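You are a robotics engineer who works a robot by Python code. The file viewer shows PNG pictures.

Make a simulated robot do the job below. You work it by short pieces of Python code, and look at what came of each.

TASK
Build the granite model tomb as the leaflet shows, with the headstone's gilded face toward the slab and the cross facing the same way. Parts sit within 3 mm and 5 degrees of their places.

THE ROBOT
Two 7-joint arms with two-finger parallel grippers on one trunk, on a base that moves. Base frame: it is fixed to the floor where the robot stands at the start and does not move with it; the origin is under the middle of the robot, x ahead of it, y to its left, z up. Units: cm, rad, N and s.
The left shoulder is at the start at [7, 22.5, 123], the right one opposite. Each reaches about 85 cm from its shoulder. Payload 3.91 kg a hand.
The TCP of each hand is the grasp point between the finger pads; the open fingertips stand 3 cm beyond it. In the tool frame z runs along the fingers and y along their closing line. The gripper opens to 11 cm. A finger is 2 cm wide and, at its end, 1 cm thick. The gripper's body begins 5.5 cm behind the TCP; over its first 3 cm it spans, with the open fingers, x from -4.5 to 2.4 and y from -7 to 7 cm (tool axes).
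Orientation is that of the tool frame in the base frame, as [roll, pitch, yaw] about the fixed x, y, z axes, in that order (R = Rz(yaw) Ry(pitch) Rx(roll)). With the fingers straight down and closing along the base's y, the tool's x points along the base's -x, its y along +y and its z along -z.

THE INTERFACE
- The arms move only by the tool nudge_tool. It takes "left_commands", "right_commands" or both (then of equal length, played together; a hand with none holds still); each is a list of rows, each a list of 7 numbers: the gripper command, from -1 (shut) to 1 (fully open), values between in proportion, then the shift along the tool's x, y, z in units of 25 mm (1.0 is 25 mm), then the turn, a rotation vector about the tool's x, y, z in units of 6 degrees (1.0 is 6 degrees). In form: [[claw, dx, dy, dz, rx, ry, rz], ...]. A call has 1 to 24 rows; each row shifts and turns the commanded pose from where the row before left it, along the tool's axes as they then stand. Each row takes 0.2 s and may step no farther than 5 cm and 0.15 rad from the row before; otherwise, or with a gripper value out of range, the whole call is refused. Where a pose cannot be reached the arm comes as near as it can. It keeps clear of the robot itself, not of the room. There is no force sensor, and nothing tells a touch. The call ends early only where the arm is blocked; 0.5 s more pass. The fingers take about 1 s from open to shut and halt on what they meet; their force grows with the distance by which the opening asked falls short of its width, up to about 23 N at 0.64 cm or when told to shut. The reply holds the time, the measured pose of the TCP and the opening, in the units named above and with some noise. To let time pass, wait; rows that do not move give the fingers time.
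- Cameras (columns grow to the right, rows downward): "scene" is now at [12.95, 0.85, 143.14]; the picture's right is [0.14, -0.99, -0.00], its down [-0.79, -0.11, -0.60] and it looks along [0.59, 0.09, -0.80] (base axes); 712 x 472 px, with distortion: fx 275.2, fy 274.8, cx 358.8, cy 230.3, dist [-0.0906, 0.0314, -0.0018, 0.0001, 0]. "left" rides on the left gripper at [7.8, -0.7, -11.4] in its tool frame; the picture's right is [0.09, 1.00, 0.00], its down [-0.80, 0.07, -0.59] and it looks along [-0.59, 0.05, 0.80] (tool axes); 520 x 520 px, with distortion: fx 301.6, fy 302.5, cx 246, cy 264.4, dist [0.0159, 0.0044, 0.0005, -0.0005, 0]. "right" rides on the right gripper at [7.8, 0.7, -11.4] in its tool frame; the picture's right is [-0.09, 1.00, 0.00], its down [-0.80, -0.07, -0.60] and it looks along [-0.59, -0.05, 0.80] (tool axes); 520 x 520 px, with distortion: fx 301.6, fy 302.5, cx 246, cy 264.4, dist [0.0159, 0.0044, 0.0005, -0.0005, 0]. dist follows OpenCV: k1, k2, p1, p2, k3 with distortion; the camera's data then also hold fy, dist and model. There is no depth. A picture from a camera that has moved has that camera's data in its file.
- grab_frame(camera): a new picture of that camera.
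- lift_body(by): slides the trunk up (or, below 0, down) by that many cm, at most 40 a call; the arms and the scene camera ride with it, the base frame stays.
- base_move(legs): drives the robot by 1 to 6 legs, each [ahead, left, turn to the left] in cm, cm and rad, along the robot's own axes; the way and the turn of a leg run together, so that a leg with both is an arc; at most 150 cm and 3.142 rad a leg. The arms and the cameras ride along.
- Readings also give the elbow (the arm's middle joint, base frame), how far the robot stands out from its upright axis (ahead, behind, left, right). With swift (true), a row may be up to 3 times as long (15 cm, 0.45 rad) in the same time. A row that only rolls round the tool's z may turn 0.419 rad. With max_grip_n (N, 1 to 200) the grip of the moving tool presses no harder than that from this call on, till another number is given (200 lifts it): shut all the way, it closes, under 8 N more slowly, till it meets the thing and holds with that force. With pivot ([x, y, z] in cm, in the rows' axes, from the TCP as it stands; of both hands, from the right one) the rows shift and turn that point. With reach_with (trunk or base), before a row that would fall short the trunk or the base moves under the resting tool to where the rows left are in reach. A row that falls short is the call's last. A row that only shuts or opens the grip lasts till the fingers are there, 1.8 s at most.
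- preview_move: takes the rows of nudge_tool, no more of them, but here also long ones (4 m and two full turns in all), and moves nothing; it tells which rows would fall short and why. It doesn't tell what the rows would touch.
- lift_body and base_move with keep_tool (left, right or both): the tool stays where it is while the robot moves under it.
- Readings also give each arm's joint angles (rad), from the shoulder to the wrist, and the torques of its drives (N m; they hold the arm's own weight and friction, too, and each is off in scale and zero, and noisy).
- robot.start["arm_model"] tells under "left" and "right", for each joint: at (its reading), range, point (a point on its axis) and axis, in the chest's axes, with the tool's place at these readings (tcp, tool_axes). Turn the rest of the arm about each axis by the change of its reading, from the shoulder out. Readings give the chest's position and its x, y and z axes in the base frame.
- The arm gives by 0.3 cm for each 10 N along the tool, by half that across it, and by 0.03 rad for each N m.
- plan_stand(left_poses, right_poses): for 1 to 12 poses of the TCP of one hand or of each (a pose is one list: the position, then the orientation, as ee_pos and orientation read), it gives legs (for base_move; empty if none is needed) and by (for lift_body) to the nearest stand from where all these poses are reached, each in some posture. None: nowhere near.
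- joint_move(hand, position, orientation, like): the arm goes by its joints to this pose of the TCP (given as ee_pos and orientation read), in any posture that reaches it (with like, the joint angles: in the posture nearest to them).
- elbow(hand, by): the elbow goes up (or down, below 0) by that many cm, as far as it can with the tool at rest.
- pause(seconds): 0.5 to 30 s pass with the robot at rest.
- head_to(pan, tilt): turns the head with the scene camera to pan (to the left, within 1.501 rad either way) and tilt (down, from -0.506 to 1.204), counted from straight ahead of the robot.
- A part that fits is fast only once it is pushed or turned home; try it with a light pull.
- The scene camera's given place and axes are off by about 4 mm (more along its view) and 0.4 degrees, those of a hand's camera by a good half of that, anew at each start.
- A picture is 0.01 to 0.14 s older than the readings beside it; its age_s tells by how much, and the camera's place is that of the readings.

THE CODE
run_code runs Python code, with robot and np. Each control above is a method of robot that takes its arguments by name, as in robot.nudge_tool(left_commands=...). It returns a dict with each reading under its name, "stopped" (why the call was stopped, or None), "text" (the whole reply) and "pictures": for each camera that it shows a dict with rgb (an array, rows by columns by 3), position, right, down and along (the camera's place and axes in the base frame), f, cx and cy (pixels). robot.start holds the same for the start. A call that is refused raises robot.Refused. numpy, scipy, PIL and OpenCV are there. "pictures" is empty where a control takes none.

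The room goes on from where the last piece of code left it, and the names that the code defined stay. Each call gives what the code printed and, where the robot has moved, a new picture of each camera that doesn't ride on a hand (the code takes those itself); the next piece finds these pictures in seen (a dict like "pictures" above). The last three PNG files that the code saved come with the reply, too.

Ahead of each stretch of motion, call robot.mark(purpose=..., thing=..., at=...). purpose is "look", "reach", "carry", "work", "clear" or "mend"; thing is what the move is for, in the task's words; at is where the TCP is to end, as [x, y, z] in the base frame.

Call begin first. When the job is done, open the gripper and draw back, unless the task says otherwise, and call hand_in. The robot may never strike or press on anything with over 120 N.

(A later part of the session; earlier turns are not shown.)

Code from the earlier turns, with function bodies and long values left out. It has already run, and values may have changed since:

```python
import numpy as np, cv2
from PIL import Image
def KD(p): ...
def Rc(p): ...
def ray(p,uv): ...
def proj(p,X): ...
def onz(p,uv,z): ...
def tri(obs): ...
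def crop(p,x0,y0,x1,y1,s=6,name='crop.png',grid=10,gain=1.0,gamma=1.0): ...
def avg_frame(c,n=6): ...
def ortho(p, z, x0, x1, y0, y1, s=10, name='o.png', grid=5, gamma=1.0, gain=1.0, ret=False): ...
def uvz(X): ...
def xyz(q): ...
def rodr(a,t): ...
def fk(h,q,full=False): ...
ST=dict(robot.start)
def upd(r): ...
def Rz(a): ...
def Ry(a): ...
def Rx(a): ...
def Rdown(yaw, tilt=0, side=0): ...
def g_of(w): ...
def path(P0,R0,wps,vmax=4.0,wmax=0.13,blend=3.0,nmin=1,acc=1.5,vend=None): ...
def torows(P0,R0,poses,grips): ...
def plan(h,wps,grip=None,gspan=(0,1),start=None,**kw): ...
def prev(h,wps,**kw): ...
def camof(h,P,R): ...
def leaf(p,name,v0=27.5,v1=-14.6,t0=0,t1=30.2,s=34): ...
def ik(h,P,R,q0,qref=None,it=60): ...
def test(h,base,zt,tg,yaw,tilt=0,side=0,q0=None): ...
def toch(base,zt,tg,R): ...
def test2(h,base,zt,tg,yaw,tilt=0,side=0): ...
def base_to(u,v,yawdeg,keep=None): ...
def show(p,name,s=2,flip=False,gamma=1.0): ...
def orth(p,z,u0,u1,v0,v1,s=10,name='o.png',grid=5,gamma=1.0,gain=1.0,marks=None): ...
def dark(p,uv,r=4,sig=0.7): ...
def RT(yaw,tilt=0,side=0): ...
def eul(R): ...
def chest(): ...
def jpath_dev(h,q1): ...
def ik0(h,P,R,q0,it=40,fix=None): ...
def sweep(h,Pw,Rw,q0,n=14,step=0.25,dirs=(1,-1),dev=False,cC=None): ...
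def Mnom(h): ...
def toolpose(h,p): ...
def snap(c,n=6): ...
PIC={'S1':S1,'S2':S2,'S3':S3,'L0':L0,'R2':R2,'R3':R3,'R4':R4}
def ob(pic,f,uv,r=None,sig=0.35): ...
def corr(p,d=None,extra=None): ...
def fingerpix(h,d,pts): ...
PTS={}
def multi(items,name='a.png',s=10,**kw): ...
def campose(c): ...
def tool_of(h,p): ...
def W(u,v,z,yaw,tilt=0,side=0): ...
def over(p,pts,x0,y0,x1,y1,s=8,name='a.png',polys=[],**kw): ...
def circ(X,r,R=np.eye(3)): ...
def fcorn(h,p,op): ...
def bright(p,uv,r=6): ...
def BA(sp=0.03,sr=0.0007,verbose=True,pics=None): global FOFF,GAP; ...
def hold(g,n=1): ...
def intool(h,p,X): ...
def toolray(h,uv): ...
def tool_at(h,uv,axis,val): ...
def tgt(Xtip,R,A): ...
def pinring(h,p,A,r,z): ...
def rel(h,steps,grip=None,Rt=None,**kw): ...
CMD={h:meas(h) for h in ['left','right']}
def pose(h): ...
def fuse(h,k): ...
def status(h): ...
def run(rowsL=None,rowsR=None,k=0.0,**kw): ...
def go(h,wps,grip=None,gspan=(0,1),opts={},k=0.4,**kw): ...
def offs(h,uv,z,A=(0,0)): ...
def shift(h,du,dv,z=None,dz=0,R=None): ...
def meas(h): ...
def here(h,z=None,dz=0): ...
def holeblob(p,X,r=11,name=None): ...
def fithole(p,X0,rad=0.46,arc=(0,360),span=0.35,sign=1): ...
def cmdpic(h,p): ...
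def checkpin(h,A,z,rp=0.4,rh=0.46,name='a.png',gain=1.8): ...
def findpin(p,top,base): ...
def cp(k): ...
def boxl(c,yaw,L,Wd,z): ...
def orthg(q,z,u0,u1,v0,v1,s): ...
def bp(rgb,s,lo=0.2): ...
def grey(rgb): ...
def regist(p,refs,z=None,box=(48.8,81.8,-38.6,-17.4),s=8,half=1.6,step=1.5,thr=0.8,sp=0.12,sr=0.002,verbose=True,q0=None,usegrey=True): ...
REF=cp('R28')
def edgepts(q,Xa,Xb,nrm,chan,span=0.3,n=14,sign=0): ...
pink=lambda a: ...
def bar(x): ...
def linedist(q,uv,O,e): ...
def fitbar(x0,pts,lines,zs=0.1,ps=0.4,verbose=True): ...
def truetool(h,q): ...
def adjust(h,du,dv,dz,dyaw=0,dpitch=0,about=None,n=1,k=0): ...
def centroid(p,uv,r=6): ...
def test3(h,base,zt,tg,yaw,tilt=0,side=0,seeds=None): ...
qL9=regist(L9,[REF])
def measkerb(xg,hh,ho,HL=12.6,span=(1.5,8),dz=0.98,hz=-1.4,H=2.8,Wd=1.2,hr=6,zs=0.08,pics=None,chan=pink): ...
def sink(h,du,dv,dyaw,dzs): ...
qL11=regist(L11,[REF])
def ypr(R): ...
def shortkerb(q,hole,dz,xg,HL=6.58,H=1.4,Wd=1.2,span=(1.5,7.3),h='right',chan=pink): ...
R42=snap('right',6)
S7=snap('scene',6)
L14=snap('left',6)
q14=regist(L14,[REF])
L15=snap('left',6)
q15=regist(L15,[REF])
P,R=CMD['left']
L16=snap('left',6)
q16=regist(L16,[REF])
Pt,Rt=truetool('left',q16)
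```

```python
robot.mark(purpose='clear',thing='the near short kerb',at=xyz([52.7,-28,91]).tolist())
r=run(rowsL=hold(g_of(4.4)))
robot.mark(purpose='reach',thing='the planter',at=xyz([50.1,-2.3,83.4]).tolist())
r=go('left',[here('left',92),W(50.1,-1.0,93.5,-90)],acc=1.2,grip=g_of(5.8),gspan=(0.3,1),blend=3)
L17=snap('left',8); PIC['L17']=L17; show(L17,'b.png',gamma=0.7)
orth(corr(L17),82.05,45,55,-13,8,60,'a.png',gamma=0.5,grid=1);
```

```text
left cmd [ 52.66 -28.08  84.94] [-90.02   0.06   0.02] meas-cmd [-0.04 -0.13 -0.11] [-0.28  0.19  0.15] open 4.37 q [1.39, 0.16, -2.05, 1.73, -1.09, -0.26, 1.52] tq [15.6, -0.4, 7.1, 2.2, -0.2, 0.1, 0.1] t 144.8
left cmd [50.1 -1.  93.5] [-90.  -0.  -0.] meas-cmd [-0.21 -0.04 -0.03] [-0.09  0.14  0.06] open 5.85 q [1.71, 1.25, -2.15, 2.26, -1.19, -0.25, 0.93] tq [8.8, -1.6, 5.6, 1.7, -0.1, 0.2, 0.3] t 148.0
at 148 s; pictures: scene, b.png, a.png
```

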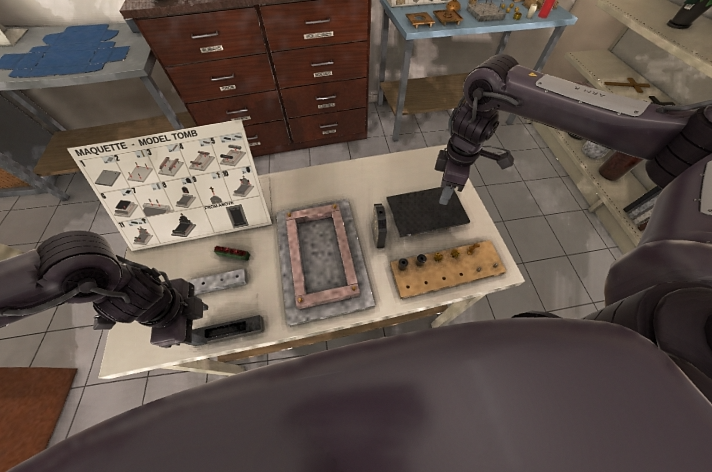

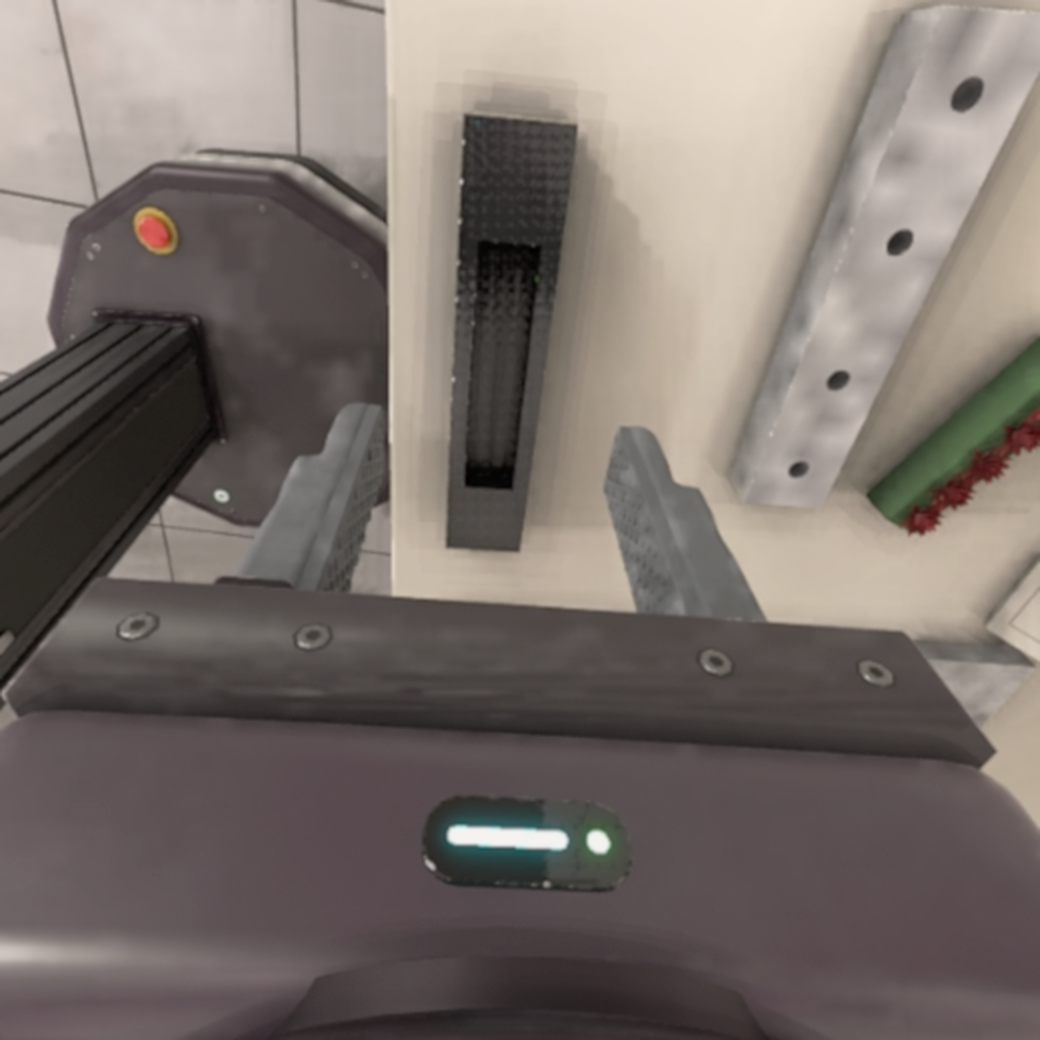

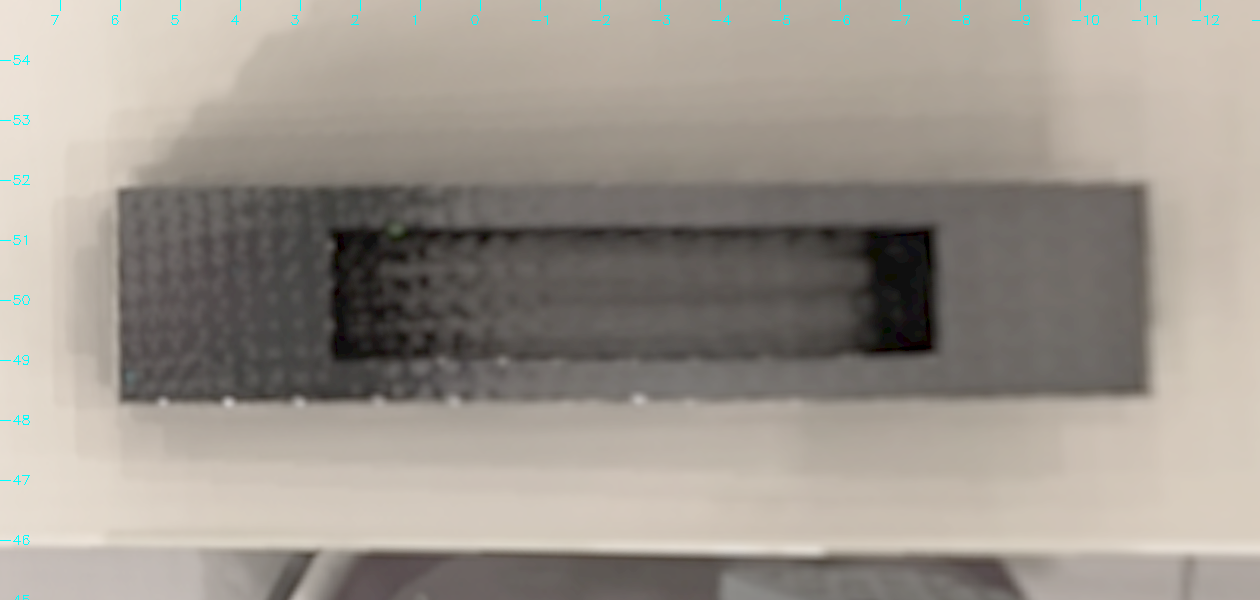

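```python
for f,uv,r_ in [('pl1',(483.5,47),12),('pl2',(450,121),10),('pl3',(419,190),9),('pl4',(399,234.5),8)]:
    uv2,X,rr,s_=fithole(L17,PTS[f]); print(f,uv2.round(1),uvz(X-PTS[f]).round(2),rr)
q=corr(L17)
for c_,l0 in [((51.88,6.03),(352.5,86)),((51.97,-11.13),(210.5,135)),((48.42,-11.15),(202,106))]:
    uv=proj(q,xyz([*c_,82.05]))[0]; X,e=tri([(q,uv),(cp('L0'),np.array(l0)-.25)]); print(uvz(X).round(2),e)
X,e=tri([(q,proj(q,xyz([51.88,6.03,82.05]))[0]),(cp('L4'),(68,88.5))]); print(uvz(X).round(2),e)
r=go('left',[W(50.17,-2.55,88,-89.6),W(50.17,-2.55,83.35,-89.6)],acc=1.2,k=0.3,grip=g_of(5.2))
L18=snap('left',6)
over(cmdpic('left',L18),[],130,0,380,310,3.5,polys=[boxl((50.13,-2.56),-89.6,17.2,3.6,82.05),boxl((50.13,-2.56),-89.6,10.05,2.15,82.05)],gamma=0.6);
```

```text
pl1 [483.2  46.9] [ 0.03 -0.11  0.  ] 0.42000000000000004
pl2 [449.5 121. ] [ 0.03 -0.1   0.  ] 0.42000000000000004
pl3 [418.7 189.8] [ 0.03 -0.1   0.  ] 0.42000000000000004
pl4 [398.8 234.4] [-0.   -0.14  0.  ] 0.42000000000000004
[51.76  6.06 82.61] [array([-0.8, -0.3]), array([-0. ,  0.6])]
[ 51.88 -10.75  82.52] [array([-0.3, -0.1]), array([0.1, 0.3])]
[ 48.53 -10.46  82.96] [array([0.9, 0.3]), array([-0.1, -0.9])]
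[51.77  6.03 81.96] [array([-1.8, -0.3]), array([0.4, 1.6])]
left cmd [50.17 -2.55 83.35] [-89.6  -0.   -0. ] meas-cmd [-0.   -0.13  0.05] [-0.13 -0.06  0.1 ] open 5.28 q [1.39, 1.06, -2.16, 2.03, -0.91, -0.39, 0.84] tq [9.9, 1.0, 5.3, 2.7, -0.1, 0.1, 0.3] t 150.0
at 150 s; pictures: scene, a.png
```

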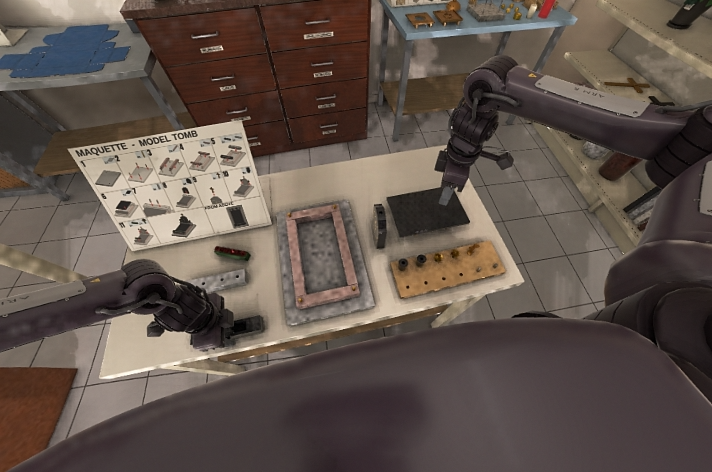

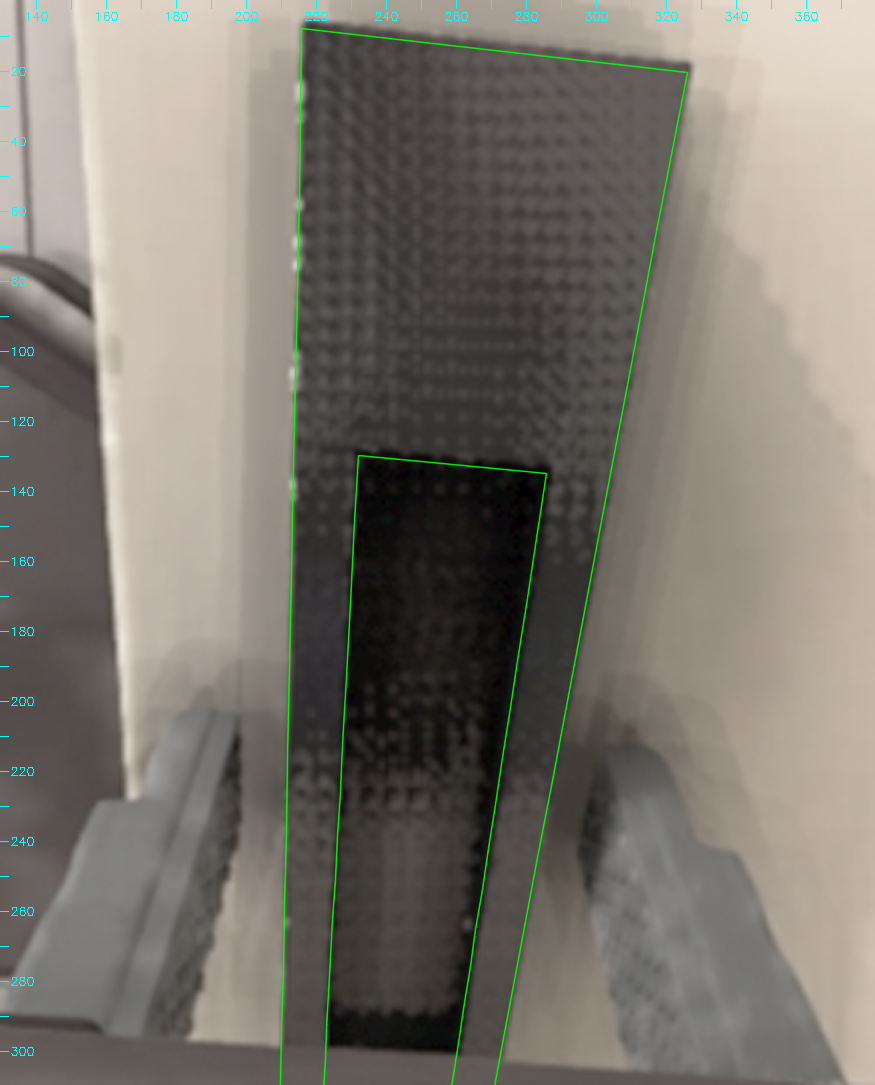

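```python
r=run(rowsL=hold(-1))
assert 3.2<ST['left_opening']<3.8
robot.mark(purpose='carry',thing='the planter',at=xyz([52.72,-27.98,87.75]).tolist())
r=go('left',[here('left',92),W(52.72,-27.96,92,-90.25),W(52.72,-27.96,89.4,-90.25)],acc=1.0,vmax=3.5,blend=2.6,k=0.3)
L19=snap('left',8); show(L19,'b.png',gamma=0.7)
q19=regist(L19,[REF,qL9]); Pt,Rt=truetool('left',q19); print('tool',uvz(Pt).round(2),ypr(Rt),'err',uvz(Pt-CMD['left'][0]).round(2))
lum=lambda a:np.log(a.mean(2)+10)
def measblock(q,xg,h,dz,L=8.6,Wd=1.8,chan=lum,zs=0.08):
    Pt,Rt=truetool(h,q); x0=np.array(xg,float); x0[2]=Pt[2]-dz; O,B=bar(x0); sg=np.sign(Rt[:,0]@B[:,0])
    E=[edgepts(q,O+B@[sg*2,s*Wd,0],O+B@[sg*8.2,s*Wd,0],B[:,1],chan,span=0.25,n=20) for s in(1,-1)]
    E.append(edgepts(q,O+B@[sg*L,-1.5,0],O+B@[sg*L,1.5,0],B[:,0],chan,span=0.2))
    x=fitbar(x0,[],[(q,(0,Wd,0),(1,0,0),E[0],1.0),(q,(0,-Wd,0),(1,0,0),E[1],1.0),(q,(sg*L,0,0),(0,1,0),E[2],1.0)],zs=zs,ps=0.2)
    O,B=bar(x); print('holes',uvz(O+B@[-6.59,0,-2.2]).round(2),uvz(O+B@[6.59,0,-2.2]).round(2))
    a=crop(q,170,0,350,300,3,'a.png',gamma=0.6)
    for uv in np.vstack(E): cv2.circle(a,(int((uv[0]-169.5)*3),int((uv[1]+.5)*3)),2,(255,0,0),-1)
    Image.fromarray(a).save('a.png'); return x
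x=measblock(q19,[uvz(Pt)[0],uvz(Pt)[1]+0.03,0,89.75,0],'left',1.3)
```

```text
left cmd [50.17 -2.59 83.36] [-89.64  -0.02   0.03] meas-cmd [-0.07 -0.14  0.1 ] [-0.09 -0.07  0.09] open 3.6 q [1.39, 1.06, -2.16, 2.03, -0.91, -0.39, 0.84] tq [10.6, 1.9, 5.1, 2.9, -0.2, 0.1, 0.3] t 151.0
left cmd [ 52.72 -27.96  89.4 ] [-90.25  -0.    -0.  ] meas-cmd [ 0.08 -0.11  0.13] [ 0.06  0.1  -0.13] open 3.58 q [1.48, 0.21, -1.96, 1.86, -1.2, -0.2, 1.6] tq [15.6, 0.0, 8.4, 2.4, -0.2, 0.1, 0.2] t 154.3
left n 48 med px 0.18 moved [ 0.03  0.05 -0.07] [ 0.03 -0.03 -0.01]
tool [ 52.83 -27.95  89.57] [-90.17   0.12  -0.1 ] err [0.09 0.04 0.14]
bar [ 52.865 -27.87   88.29   89.891   0.029] sd [0.021 0.013 0.045 0.217 0.196] res ['m-0.0 s0.3', 'm0.0 s0.2', 'm0.0 s0.0', [0.2, 0.1]]
holes [ 52.85 -34.46  86.09] [ 52.88 -21.28  86.09]
at 154 s; pictures: scene, b.png, a.png
```

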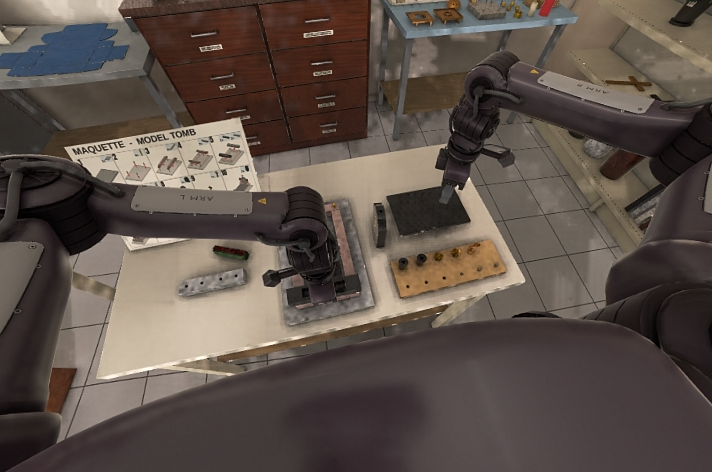

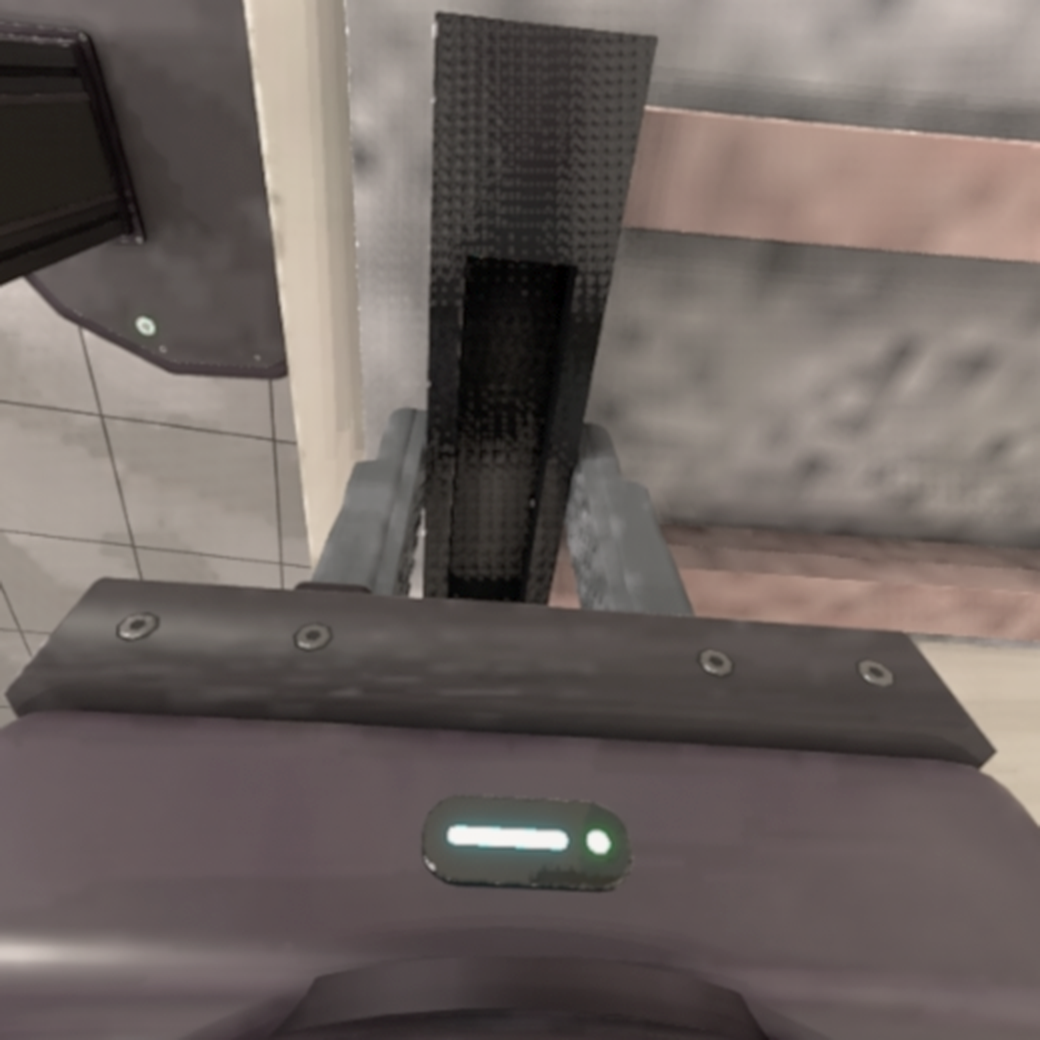

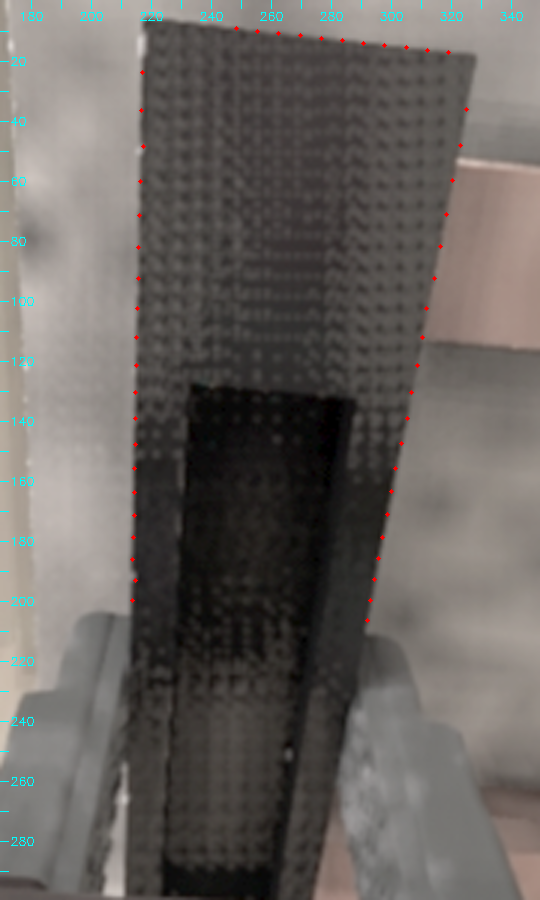

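```python
r=adjust('left',-0.13,-0.11,-0.5,-0.08,n=2)
L20=snap('left',6)
q20=regist(L20,[REF,qL9]); Pt,Rt=truetool('left',q20); print('tool',uvz(Pt).round(2),ypr(Rt),'err',uvz(Pt-CMD['left'][0]).round(2))
x=measblock(q20,[uvz(Pt)[0]+0.03,uvz(Pt)[1]+0.08,0,89.8,0],'left',1.28)
import os; os.remove('a.png')
```

```text
left cmd [ 52.61 -28.1   88.94] [-90.31   0.03  -0.04] meas-cmd [-0.03 -0.13  0.1 ] [ 0.1  -0.04  0.08] open 3.58 q [1.48, 0.2, -1.96, 1.85, -1.2, -0.21, 1.6] tq [15.8, 0.5, 7.5, 1.2, -0.2, 0.2, 0.2] t 155.0
left n 45 med px 0.19 moved [0.09 0.14 0.04] [ 0.02  0.01 -0.01]
tool [ 52.62 -28.1   89.13] [-90.2    0.02   0.16] err [0.01 0.   0.19]
bar [ 52.659 -28.015  87.875  89.88    0.041] sd [0.022 0.015 0.045 0.221 0.198] res ['m-0.0 s0.3', 'm0.0 s0.3', 'm-0.0 s0.0', [0.3, 0.2]]
holes [ 52.65 -34.6   85.67] [ 52.67 -21.42  85.68]
at 155 s; pictures: scene
```

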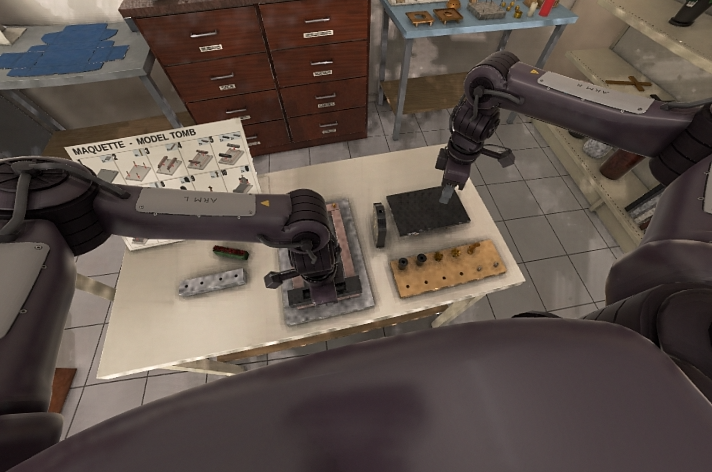

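```python
r=sink('left',0.02,0.01,-0.05,(0.1,0.3,0.5,0.7,0.9))
L21=snap('left',6)
q21=regist(L21,[REF,qL9]); Pt,Rt=truetool('left',q21); print('tool',uvz(Pt).round(2),ypr(Rt),'err',uvz(Pt-CMD['left'][0]).round(2))
x=measblock(q21,[uvz(Pt)[0]+0.03,uvz(Pt)[1]+0.08,0,89.8,0],'left',1.28); os.remove('a.png')
```

```text
left cmd [ 52.63 -28.09  88.04] [-90.36   0.03  -0.04] meas-cmd [ 0.01 -0.18  0.09] [ 0.27  0.16 -0.44] open 3.6 q [1.46, 0.2, -1.97, 1.83, -1.18, -0.22, 1.58] tq [14.0, -1.4, 6.5, 1.8, -0.8, 0.4, 0.2] t 156.5
left n 44 med px 0.28 moved [-0.08  0.1   0.06] [ 0.03 -0.03 -0.01]
tool [ 52.64 -28.15  88.21] [-90.15   0.2   -0.47] err [ 0.01 -0.05  0.17]
bar [ 52.676 -28.128  87.143  89.791   0.132] sd [0.023 0.015 0.054 0.234 0.225] res ['m-0.1 s0.6', 'm0.1 s0.4', 'm0.0 s0.1', [2.6, 0.7]]
holes [ 52.65 -34.71  84.93] [ 52.7  -21.53  84.96]
at 156 s; pictures: scene
```

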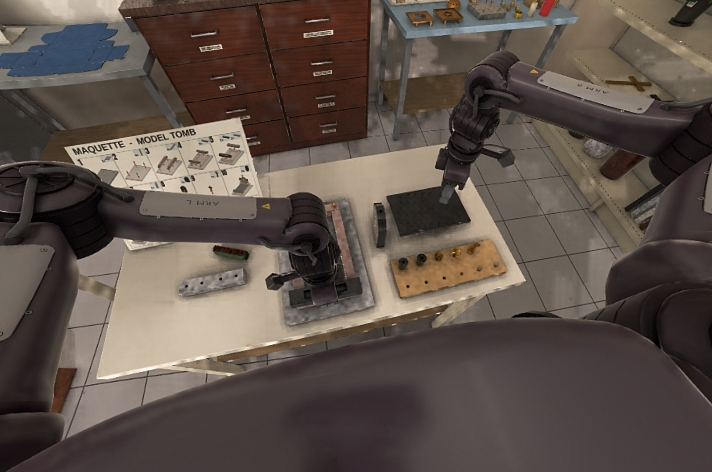

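```python
def measblock2(q,xg,h,dz,L=8.6,Wd=1.8,chan=lum):
    Pt,Rt=truetool(h,q); x0=np.array(xg,float); x0[2]=Pt[2]-dz; O,B=bar(x0); sg=np.sign(Rt[:,0]@B[:,0])
    E=[edgepts(q,O+B@[sg*2,s*Wd,0],O+B@[sg*8.2,s*Wd,0],B[:,1],chan,span=0.3,n=30) for s in(1,-1)]
    E.append(edgepts(q,O+B@[sg*L,-1.5,0],O+B@[sg*L,1.5,0],B[:,0],chan,span=0.15))
    x=fitbar(x0,[],[(q,(0,Wd,0),(1,0,0),E[0],0.4),(q,(0,-Wd,0),(1,0,0),E[1],0.4),(q,(sg*L,0,0),(0,1,0),E[2],0.4)],zs=0.05,ps=5)
    O,B=bar(x); print('holes',uvz(O+B@[-6.59,0,-2.2]).round(2),uvz(O+B@[6.59,0,-2.2]).round(2)); return x
measblock2(q20,[52.66,-28.02,0,89.8,0],'left',1.28); measblock2(q21,[52.66,-28.05,0,89.8,0],'left',1.28)
multi([(L20,270,150,80,150),(L21,270,150,80,150)],'a.png',s=4,grid=10,gamma=0.6)
R43=snap('right',6); S8=snap('scene',8); multi([(S8,325,295,45,25)],'b.png',s=14,gamma=0.6)
```

```text
bar [ 52.659 -28.018  87.792  89.9     1.164] sd [0.008 0.005 0.042 0.079 0.442] res ['m0.1 s0.5', 'm-0.0 s0.4', 'm-0.0 s0.1', [-1.2, 0.2]]
holes [ 52.65 -34.56  85.46] [ 52.67 -21.39  85.73]
bar [ 52.683 -28.128  86.898  89.885   3.24 ] sd [0.008 0.006 0.038 0.08  0.403] res ['m0.2 s1.1', 'm-0.0 s0.4', 'm0.0 s0.2', [-0.7, 0.6]]
holes [ 52.67 -34.58  84.33] [ 52.7  -21.42  85.07]
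at 156 s; pictures: a.png, b.png
```

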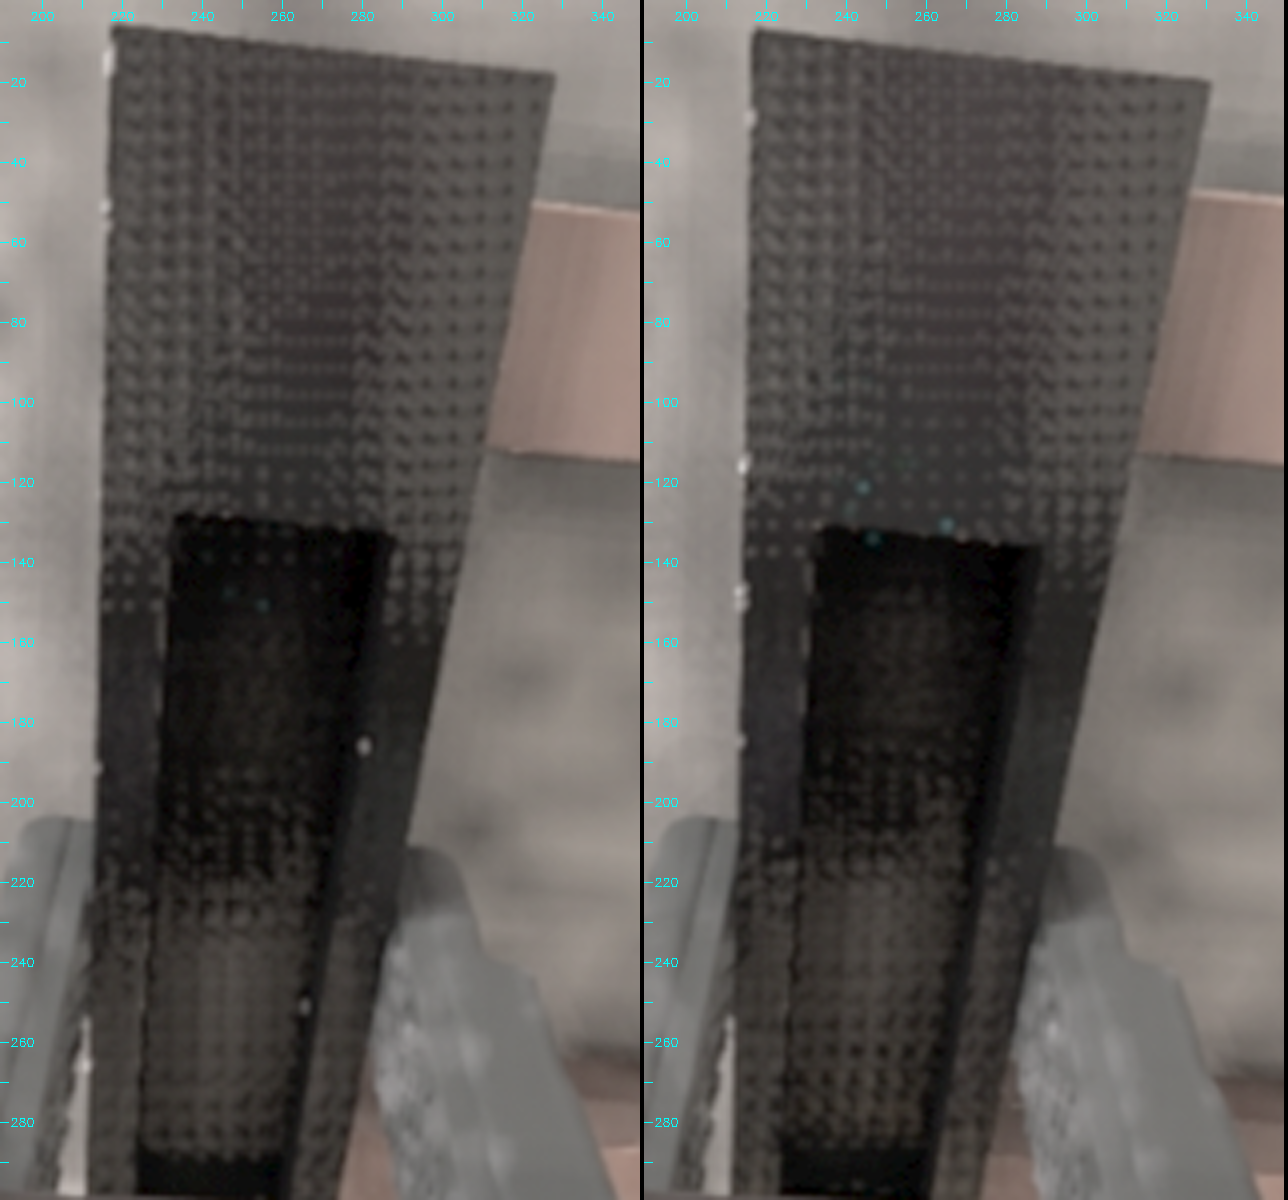

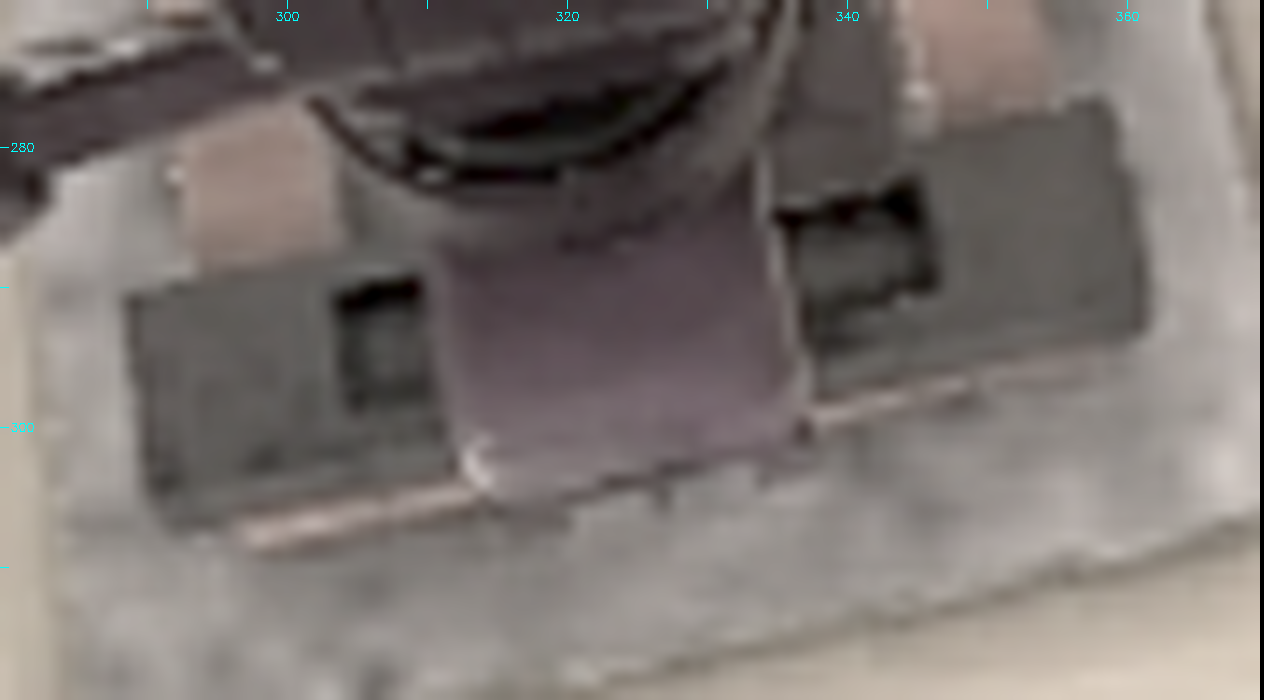

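```python
def wrench(h,dtq,Xc,sig=(0.6,0.6,0.5,0.5,0.1,0.1,0.06)):
    c,C=chest(); p,T,pts,ax=fk(h,np.array(ST[h+'_joint angles']),True)
    pts=c+pts@C.T; ax=ax@C.T
    J=np.cross(ax,(np.array(Xc)-pts)/100)   # torque = J @ F
    sig=np.array(sig); F,res_,_,_=np.linalg.lstsq(-J/sig[:,None],np.array(dtq)/sig,rcond=None)
    print('F(uvz) on the hand',uvz(F).round(1),'chi2',res_.round(1),'J5 axis',uvz(ax[4]).round(2))
base_tq=np.mean([[15.6,0.0,8.4,2.4,-0.2,0.1,0.2],[15.8,0.5,7.5,1.2,-0.2,0.2,0.2]],0)
d=np.array(ST['left_joint torques'])-base_tq; print(d)
for X in [(52.7,-21.4,85.1),(52.7,-34.6,84.5),(52.7,-28,84.5)]: wrench('left',d,xyz(X))
multi([(R43,505,283,14,22),(R42,505,283,14,22)],'a.png',s=14,gamma=0.6,grid=5)
show(R43,'b.png',gamma=0.7)
```

```text
[-1.74 -1.63 -1.47 -0.01 -0.55  0.27  0.02]
F(uvz) on the hand [ 1.2 -2.2  2.1] chi2 [16.6] J5 axis [-0.98  0.01  0.21]
F(uvz) on the hand [ 1.  -0.7  4.2] chi2 [11.1] J5 axis [-0.98  0.01  0.21]
F(uvz) on the hand [ 1.3 -1.6  3. ] chi2 [12.1] J5 axis [-0.98  0.01  0.21]
at 156 s; pictures: a.png, b.png
```

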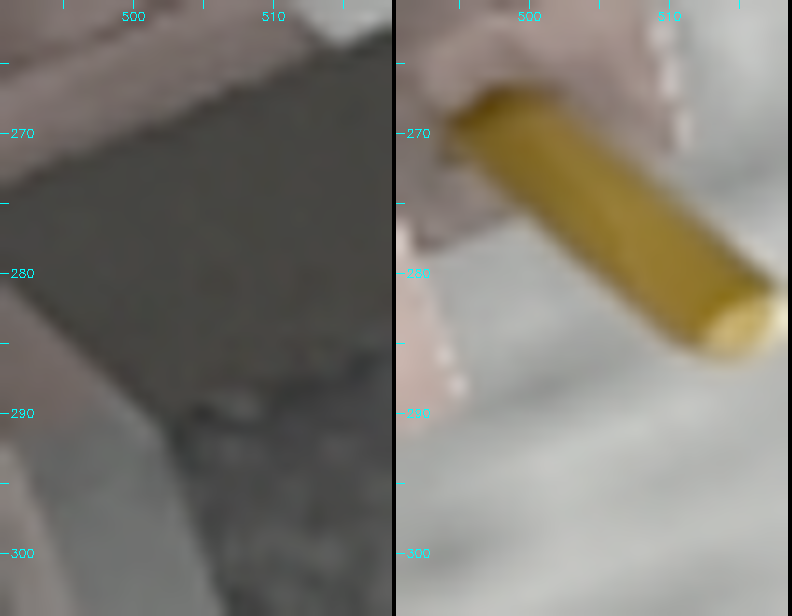

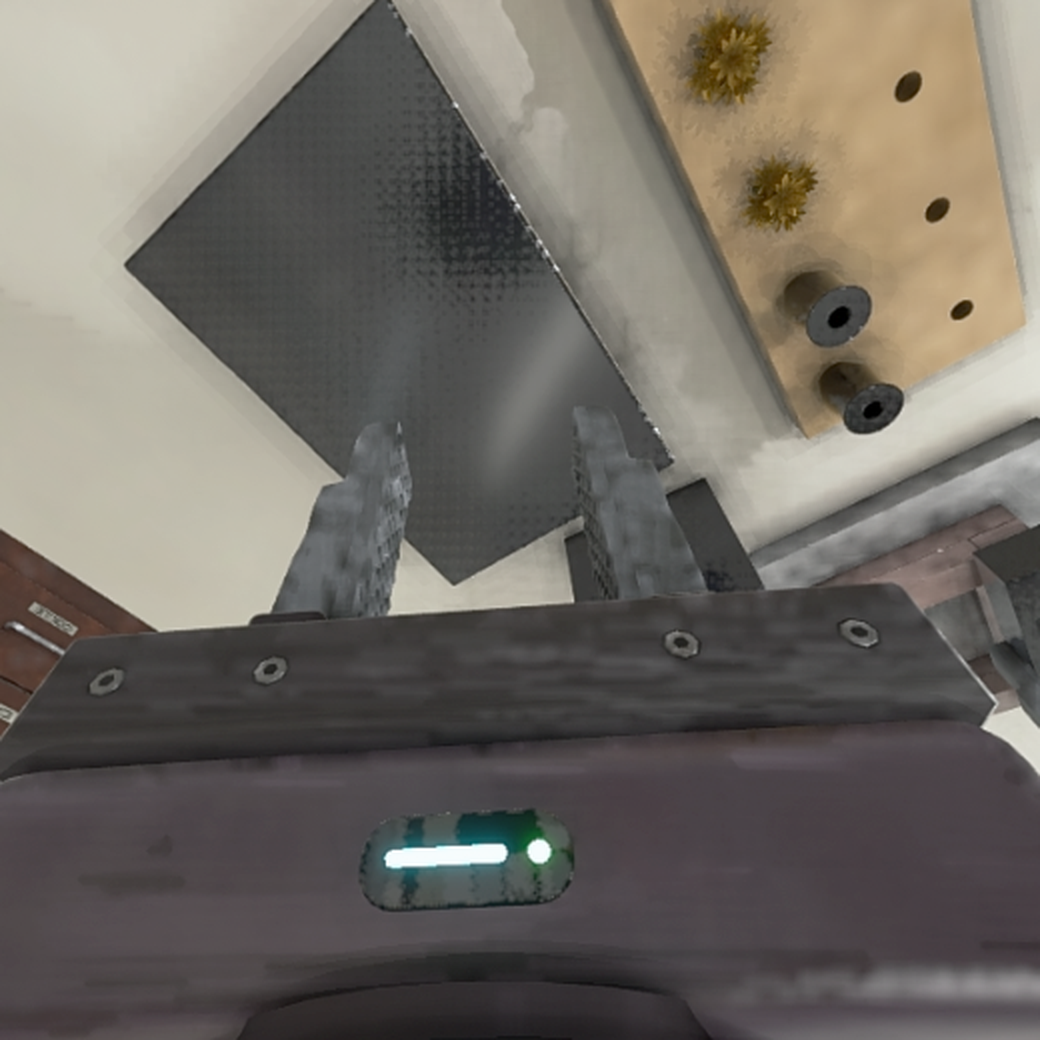

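```python
multi([(L16,266,92,22,22)],'a.png',s=14,grid=5)
for p,uv in [(L16,(267.0,93.8)),(L15,(264.2,87.0)),(L14,(263.6,84.6))]:
    q=regist(p,[q20,q21,q19],half=1.3,step=1.0); print(uvz(onz(q,uv,85.37)).round(2))
```

```text
left n 113 med px 0.33 moved [-0.1   0.09  0.06] [ 0.11 -0.04 -0.06]
[[ 52.68 -21.32  85.37]]
left n 163 med px 0.21 moved [-0.04  0.17  0.22] [ 0.12  0.03 -0.12]
[[ 52.67 -21.43  85.37]]
left n 183 med px 0.14 moved [-0.02  0.1  -0.06] [ 0.04 -0.01 -0.05]
[[ 52.71 -21.45  85.37]]
at 156 s; pictures: a.png
```

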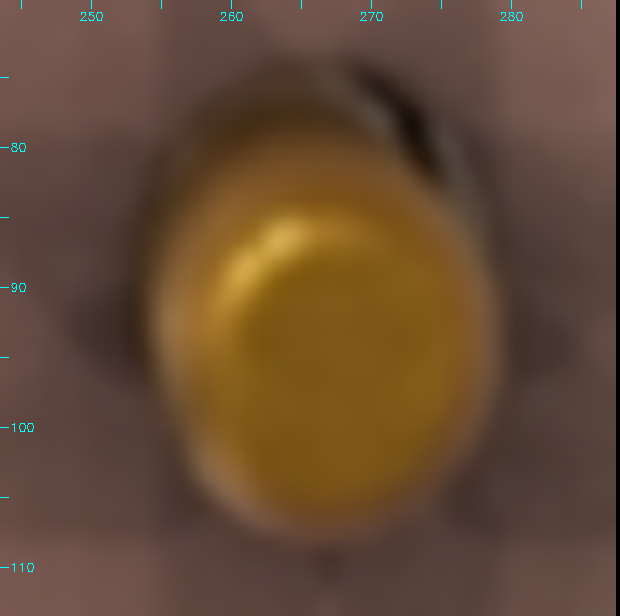

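```python
r=rel('left',[(0.02,0.08,-0.12),(0,0,-0.12),(0,-0.08,-0.12),(0,0,-0.12),(-0.02,0.04,-0.12)])
L22=snap('left',6)
q22=regist(L22,[REF,qL9]); Pt,Rt=truetool('left',q22); print('tool',uvz(Pt).round(2),ypr(Rt),'err',uvz(Pt-CMD['left'][0]).round(2))
measblock2(q22,[52.68,-28.0,0,89.8,0],'left',1.28)
d=np.array(ST['left_joint torques'])-base_tq; print(d); wrench('left',d,xyz((52.7,-28,84.5)))
multi([(L21,270,70,80,70),(L22,270,70,80,70)],'a.png',s=4,grid=10,gamma=0.6)
```

```text
left cmd [ 52.63 -28.05  87.44] [-90.36   0.03  -0.04] meas-cmd [-0.06 -0.14  0.34] [ 0.11 -0.1  -0.37] open 3.6 q [1.45, 0.2, -1.98, 1.82, -1.17, -0.22, 1.57] tq [12.2, -0.3, 5.4, 0.8, -0.2, -0.0, 0.2] t 157.5
left n 46 med px 0.27 moved [0.11 0.13 0.17] [0.01 0.01 0.04]
tool [ 52.63 -28.03  87.98] [-90.19  -0.01  -0.29] err [-0.01  0.02  0.54]
bar [ 52.679 -27.965  86.679  89.958   0.183] sd [0.008 0.005 0.04  0.09  0.495] res ['m0.2 s1.1', 'm-1.0 s3.4', 'm-0.0 s0.2', [-0.5, 0.0]]
holes [ 52.67 -34.55  84.46] [ 52.68 -21.37  84.5 ]
[-3.47 -0.57 -2.59 -1.05 -0.05 -0.17  0.03]
F(uvz) on the hand [-0.7  0.1 11.6] chi2 [5.6] J5 axis [-0.98  0.01  0.22]
at 158 s; pictures: scene, a.png
```

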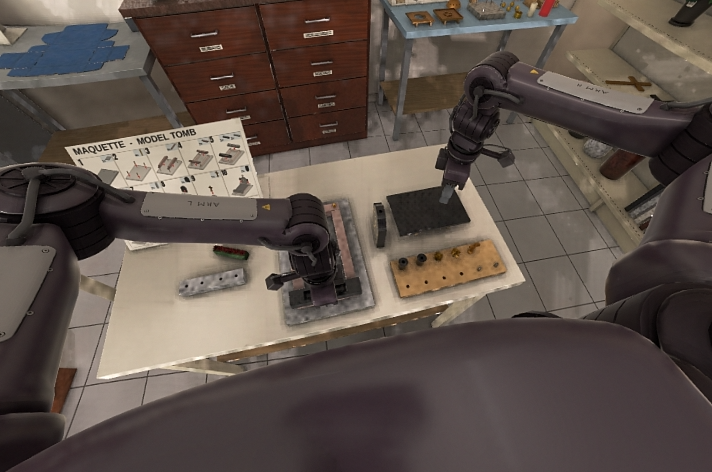

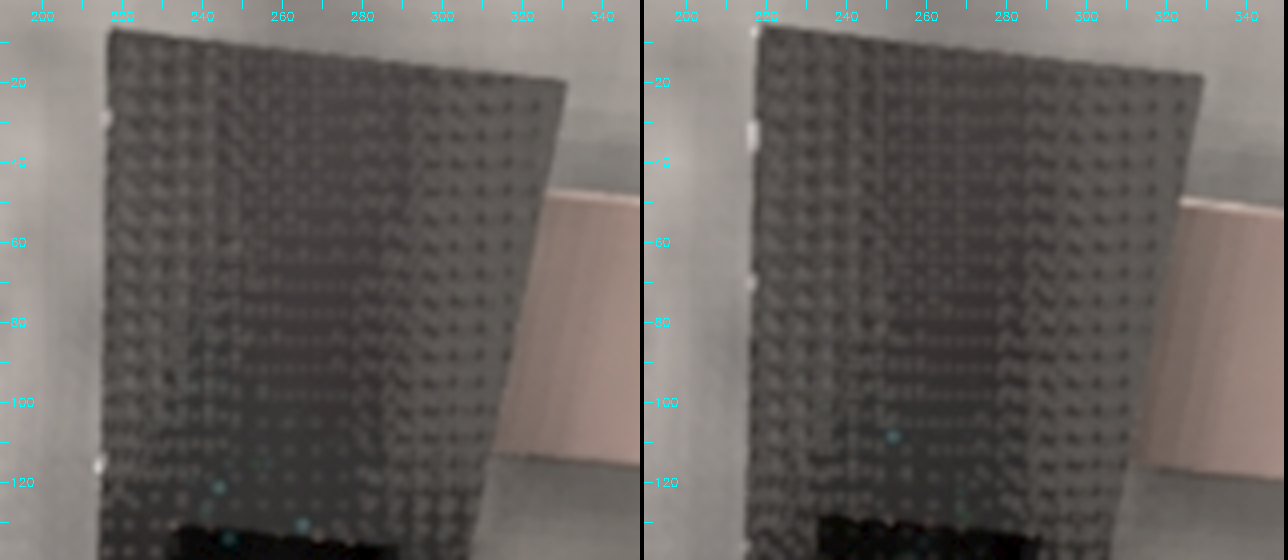

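```python
robot.mark(purpose='clear',thing='the planter',at=xyz([52.65,-28,93]).tolist())
r=run(rowsL=hold(g_of(5.4)))
L23=snap('left',4)
robot.mark(purpose='reach',thing='the plinth',at=xyz([63.58,1.22,83.35]).tolist())
r=go('left',[here('left',94),W(63.58,1.22,94,-89.56),W(63.58,1.22,88,-89.56)],acc=1.2,blend=3)
L24=snap('left',6); PIC['L24']=L24
q=cmdpic('left',L24); Xs={}
for f in ['pl1','pl2','pl3','pl4']:
    uv2,X,rr,s_=fithole(q,PTS[f]); Xs[f]=X; print(f,uv2.round(1),uvz(X).round(2),rr,round(s_,2))
orth(q,82.05,60,67,-8,11,70,'a.png',grid=1); show(L24,'b.png')
```

```text
left cmd [ 52.63 -28.05  87.44] [-90.36   0.03  -0.04] meas-cmd [-0.01 -0.13 -0.05] [0.06 0.05 0.17] open 5.38 q [1.44, 0.19, -1.98, 1.81, -1.17, -0.23, 1.57] tq [14.8, -0.9, 7.2, 1.7, -0.1, 0.2, 0.2] t 158.7
left cmd [63.58  1.22 88.  ] [-89.56  -0.    -0.  ] meas-cmd [-0.01 -0.08 -0.11] [-0.28 -0.01 -0.09] open 5.38 q [1.6, 0.91, -2.15, 1.68, -1.01, -0.04, 0.73] tq [15.5, -0.2, 6.9, 0.1, -0.1, 0.0, 0.3] t 161.9
pl1 [259.4  77.2] [63.51  7.71 82.05] 0.42000000000000004 0.7
pl2 [251.3 161.6] [63.54  3.62 82.05] 0.42000000000000004 0.8
pl3 [244.3 236.8] [63.58 -1.37 82.05] 0.42000000000000004 0.73
pl4 [239.9 283.6] [63.62 -5.45 82.05] 0.42000000000000004 0.7
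at 162 s; pictures: scene, a.png, b.png
```

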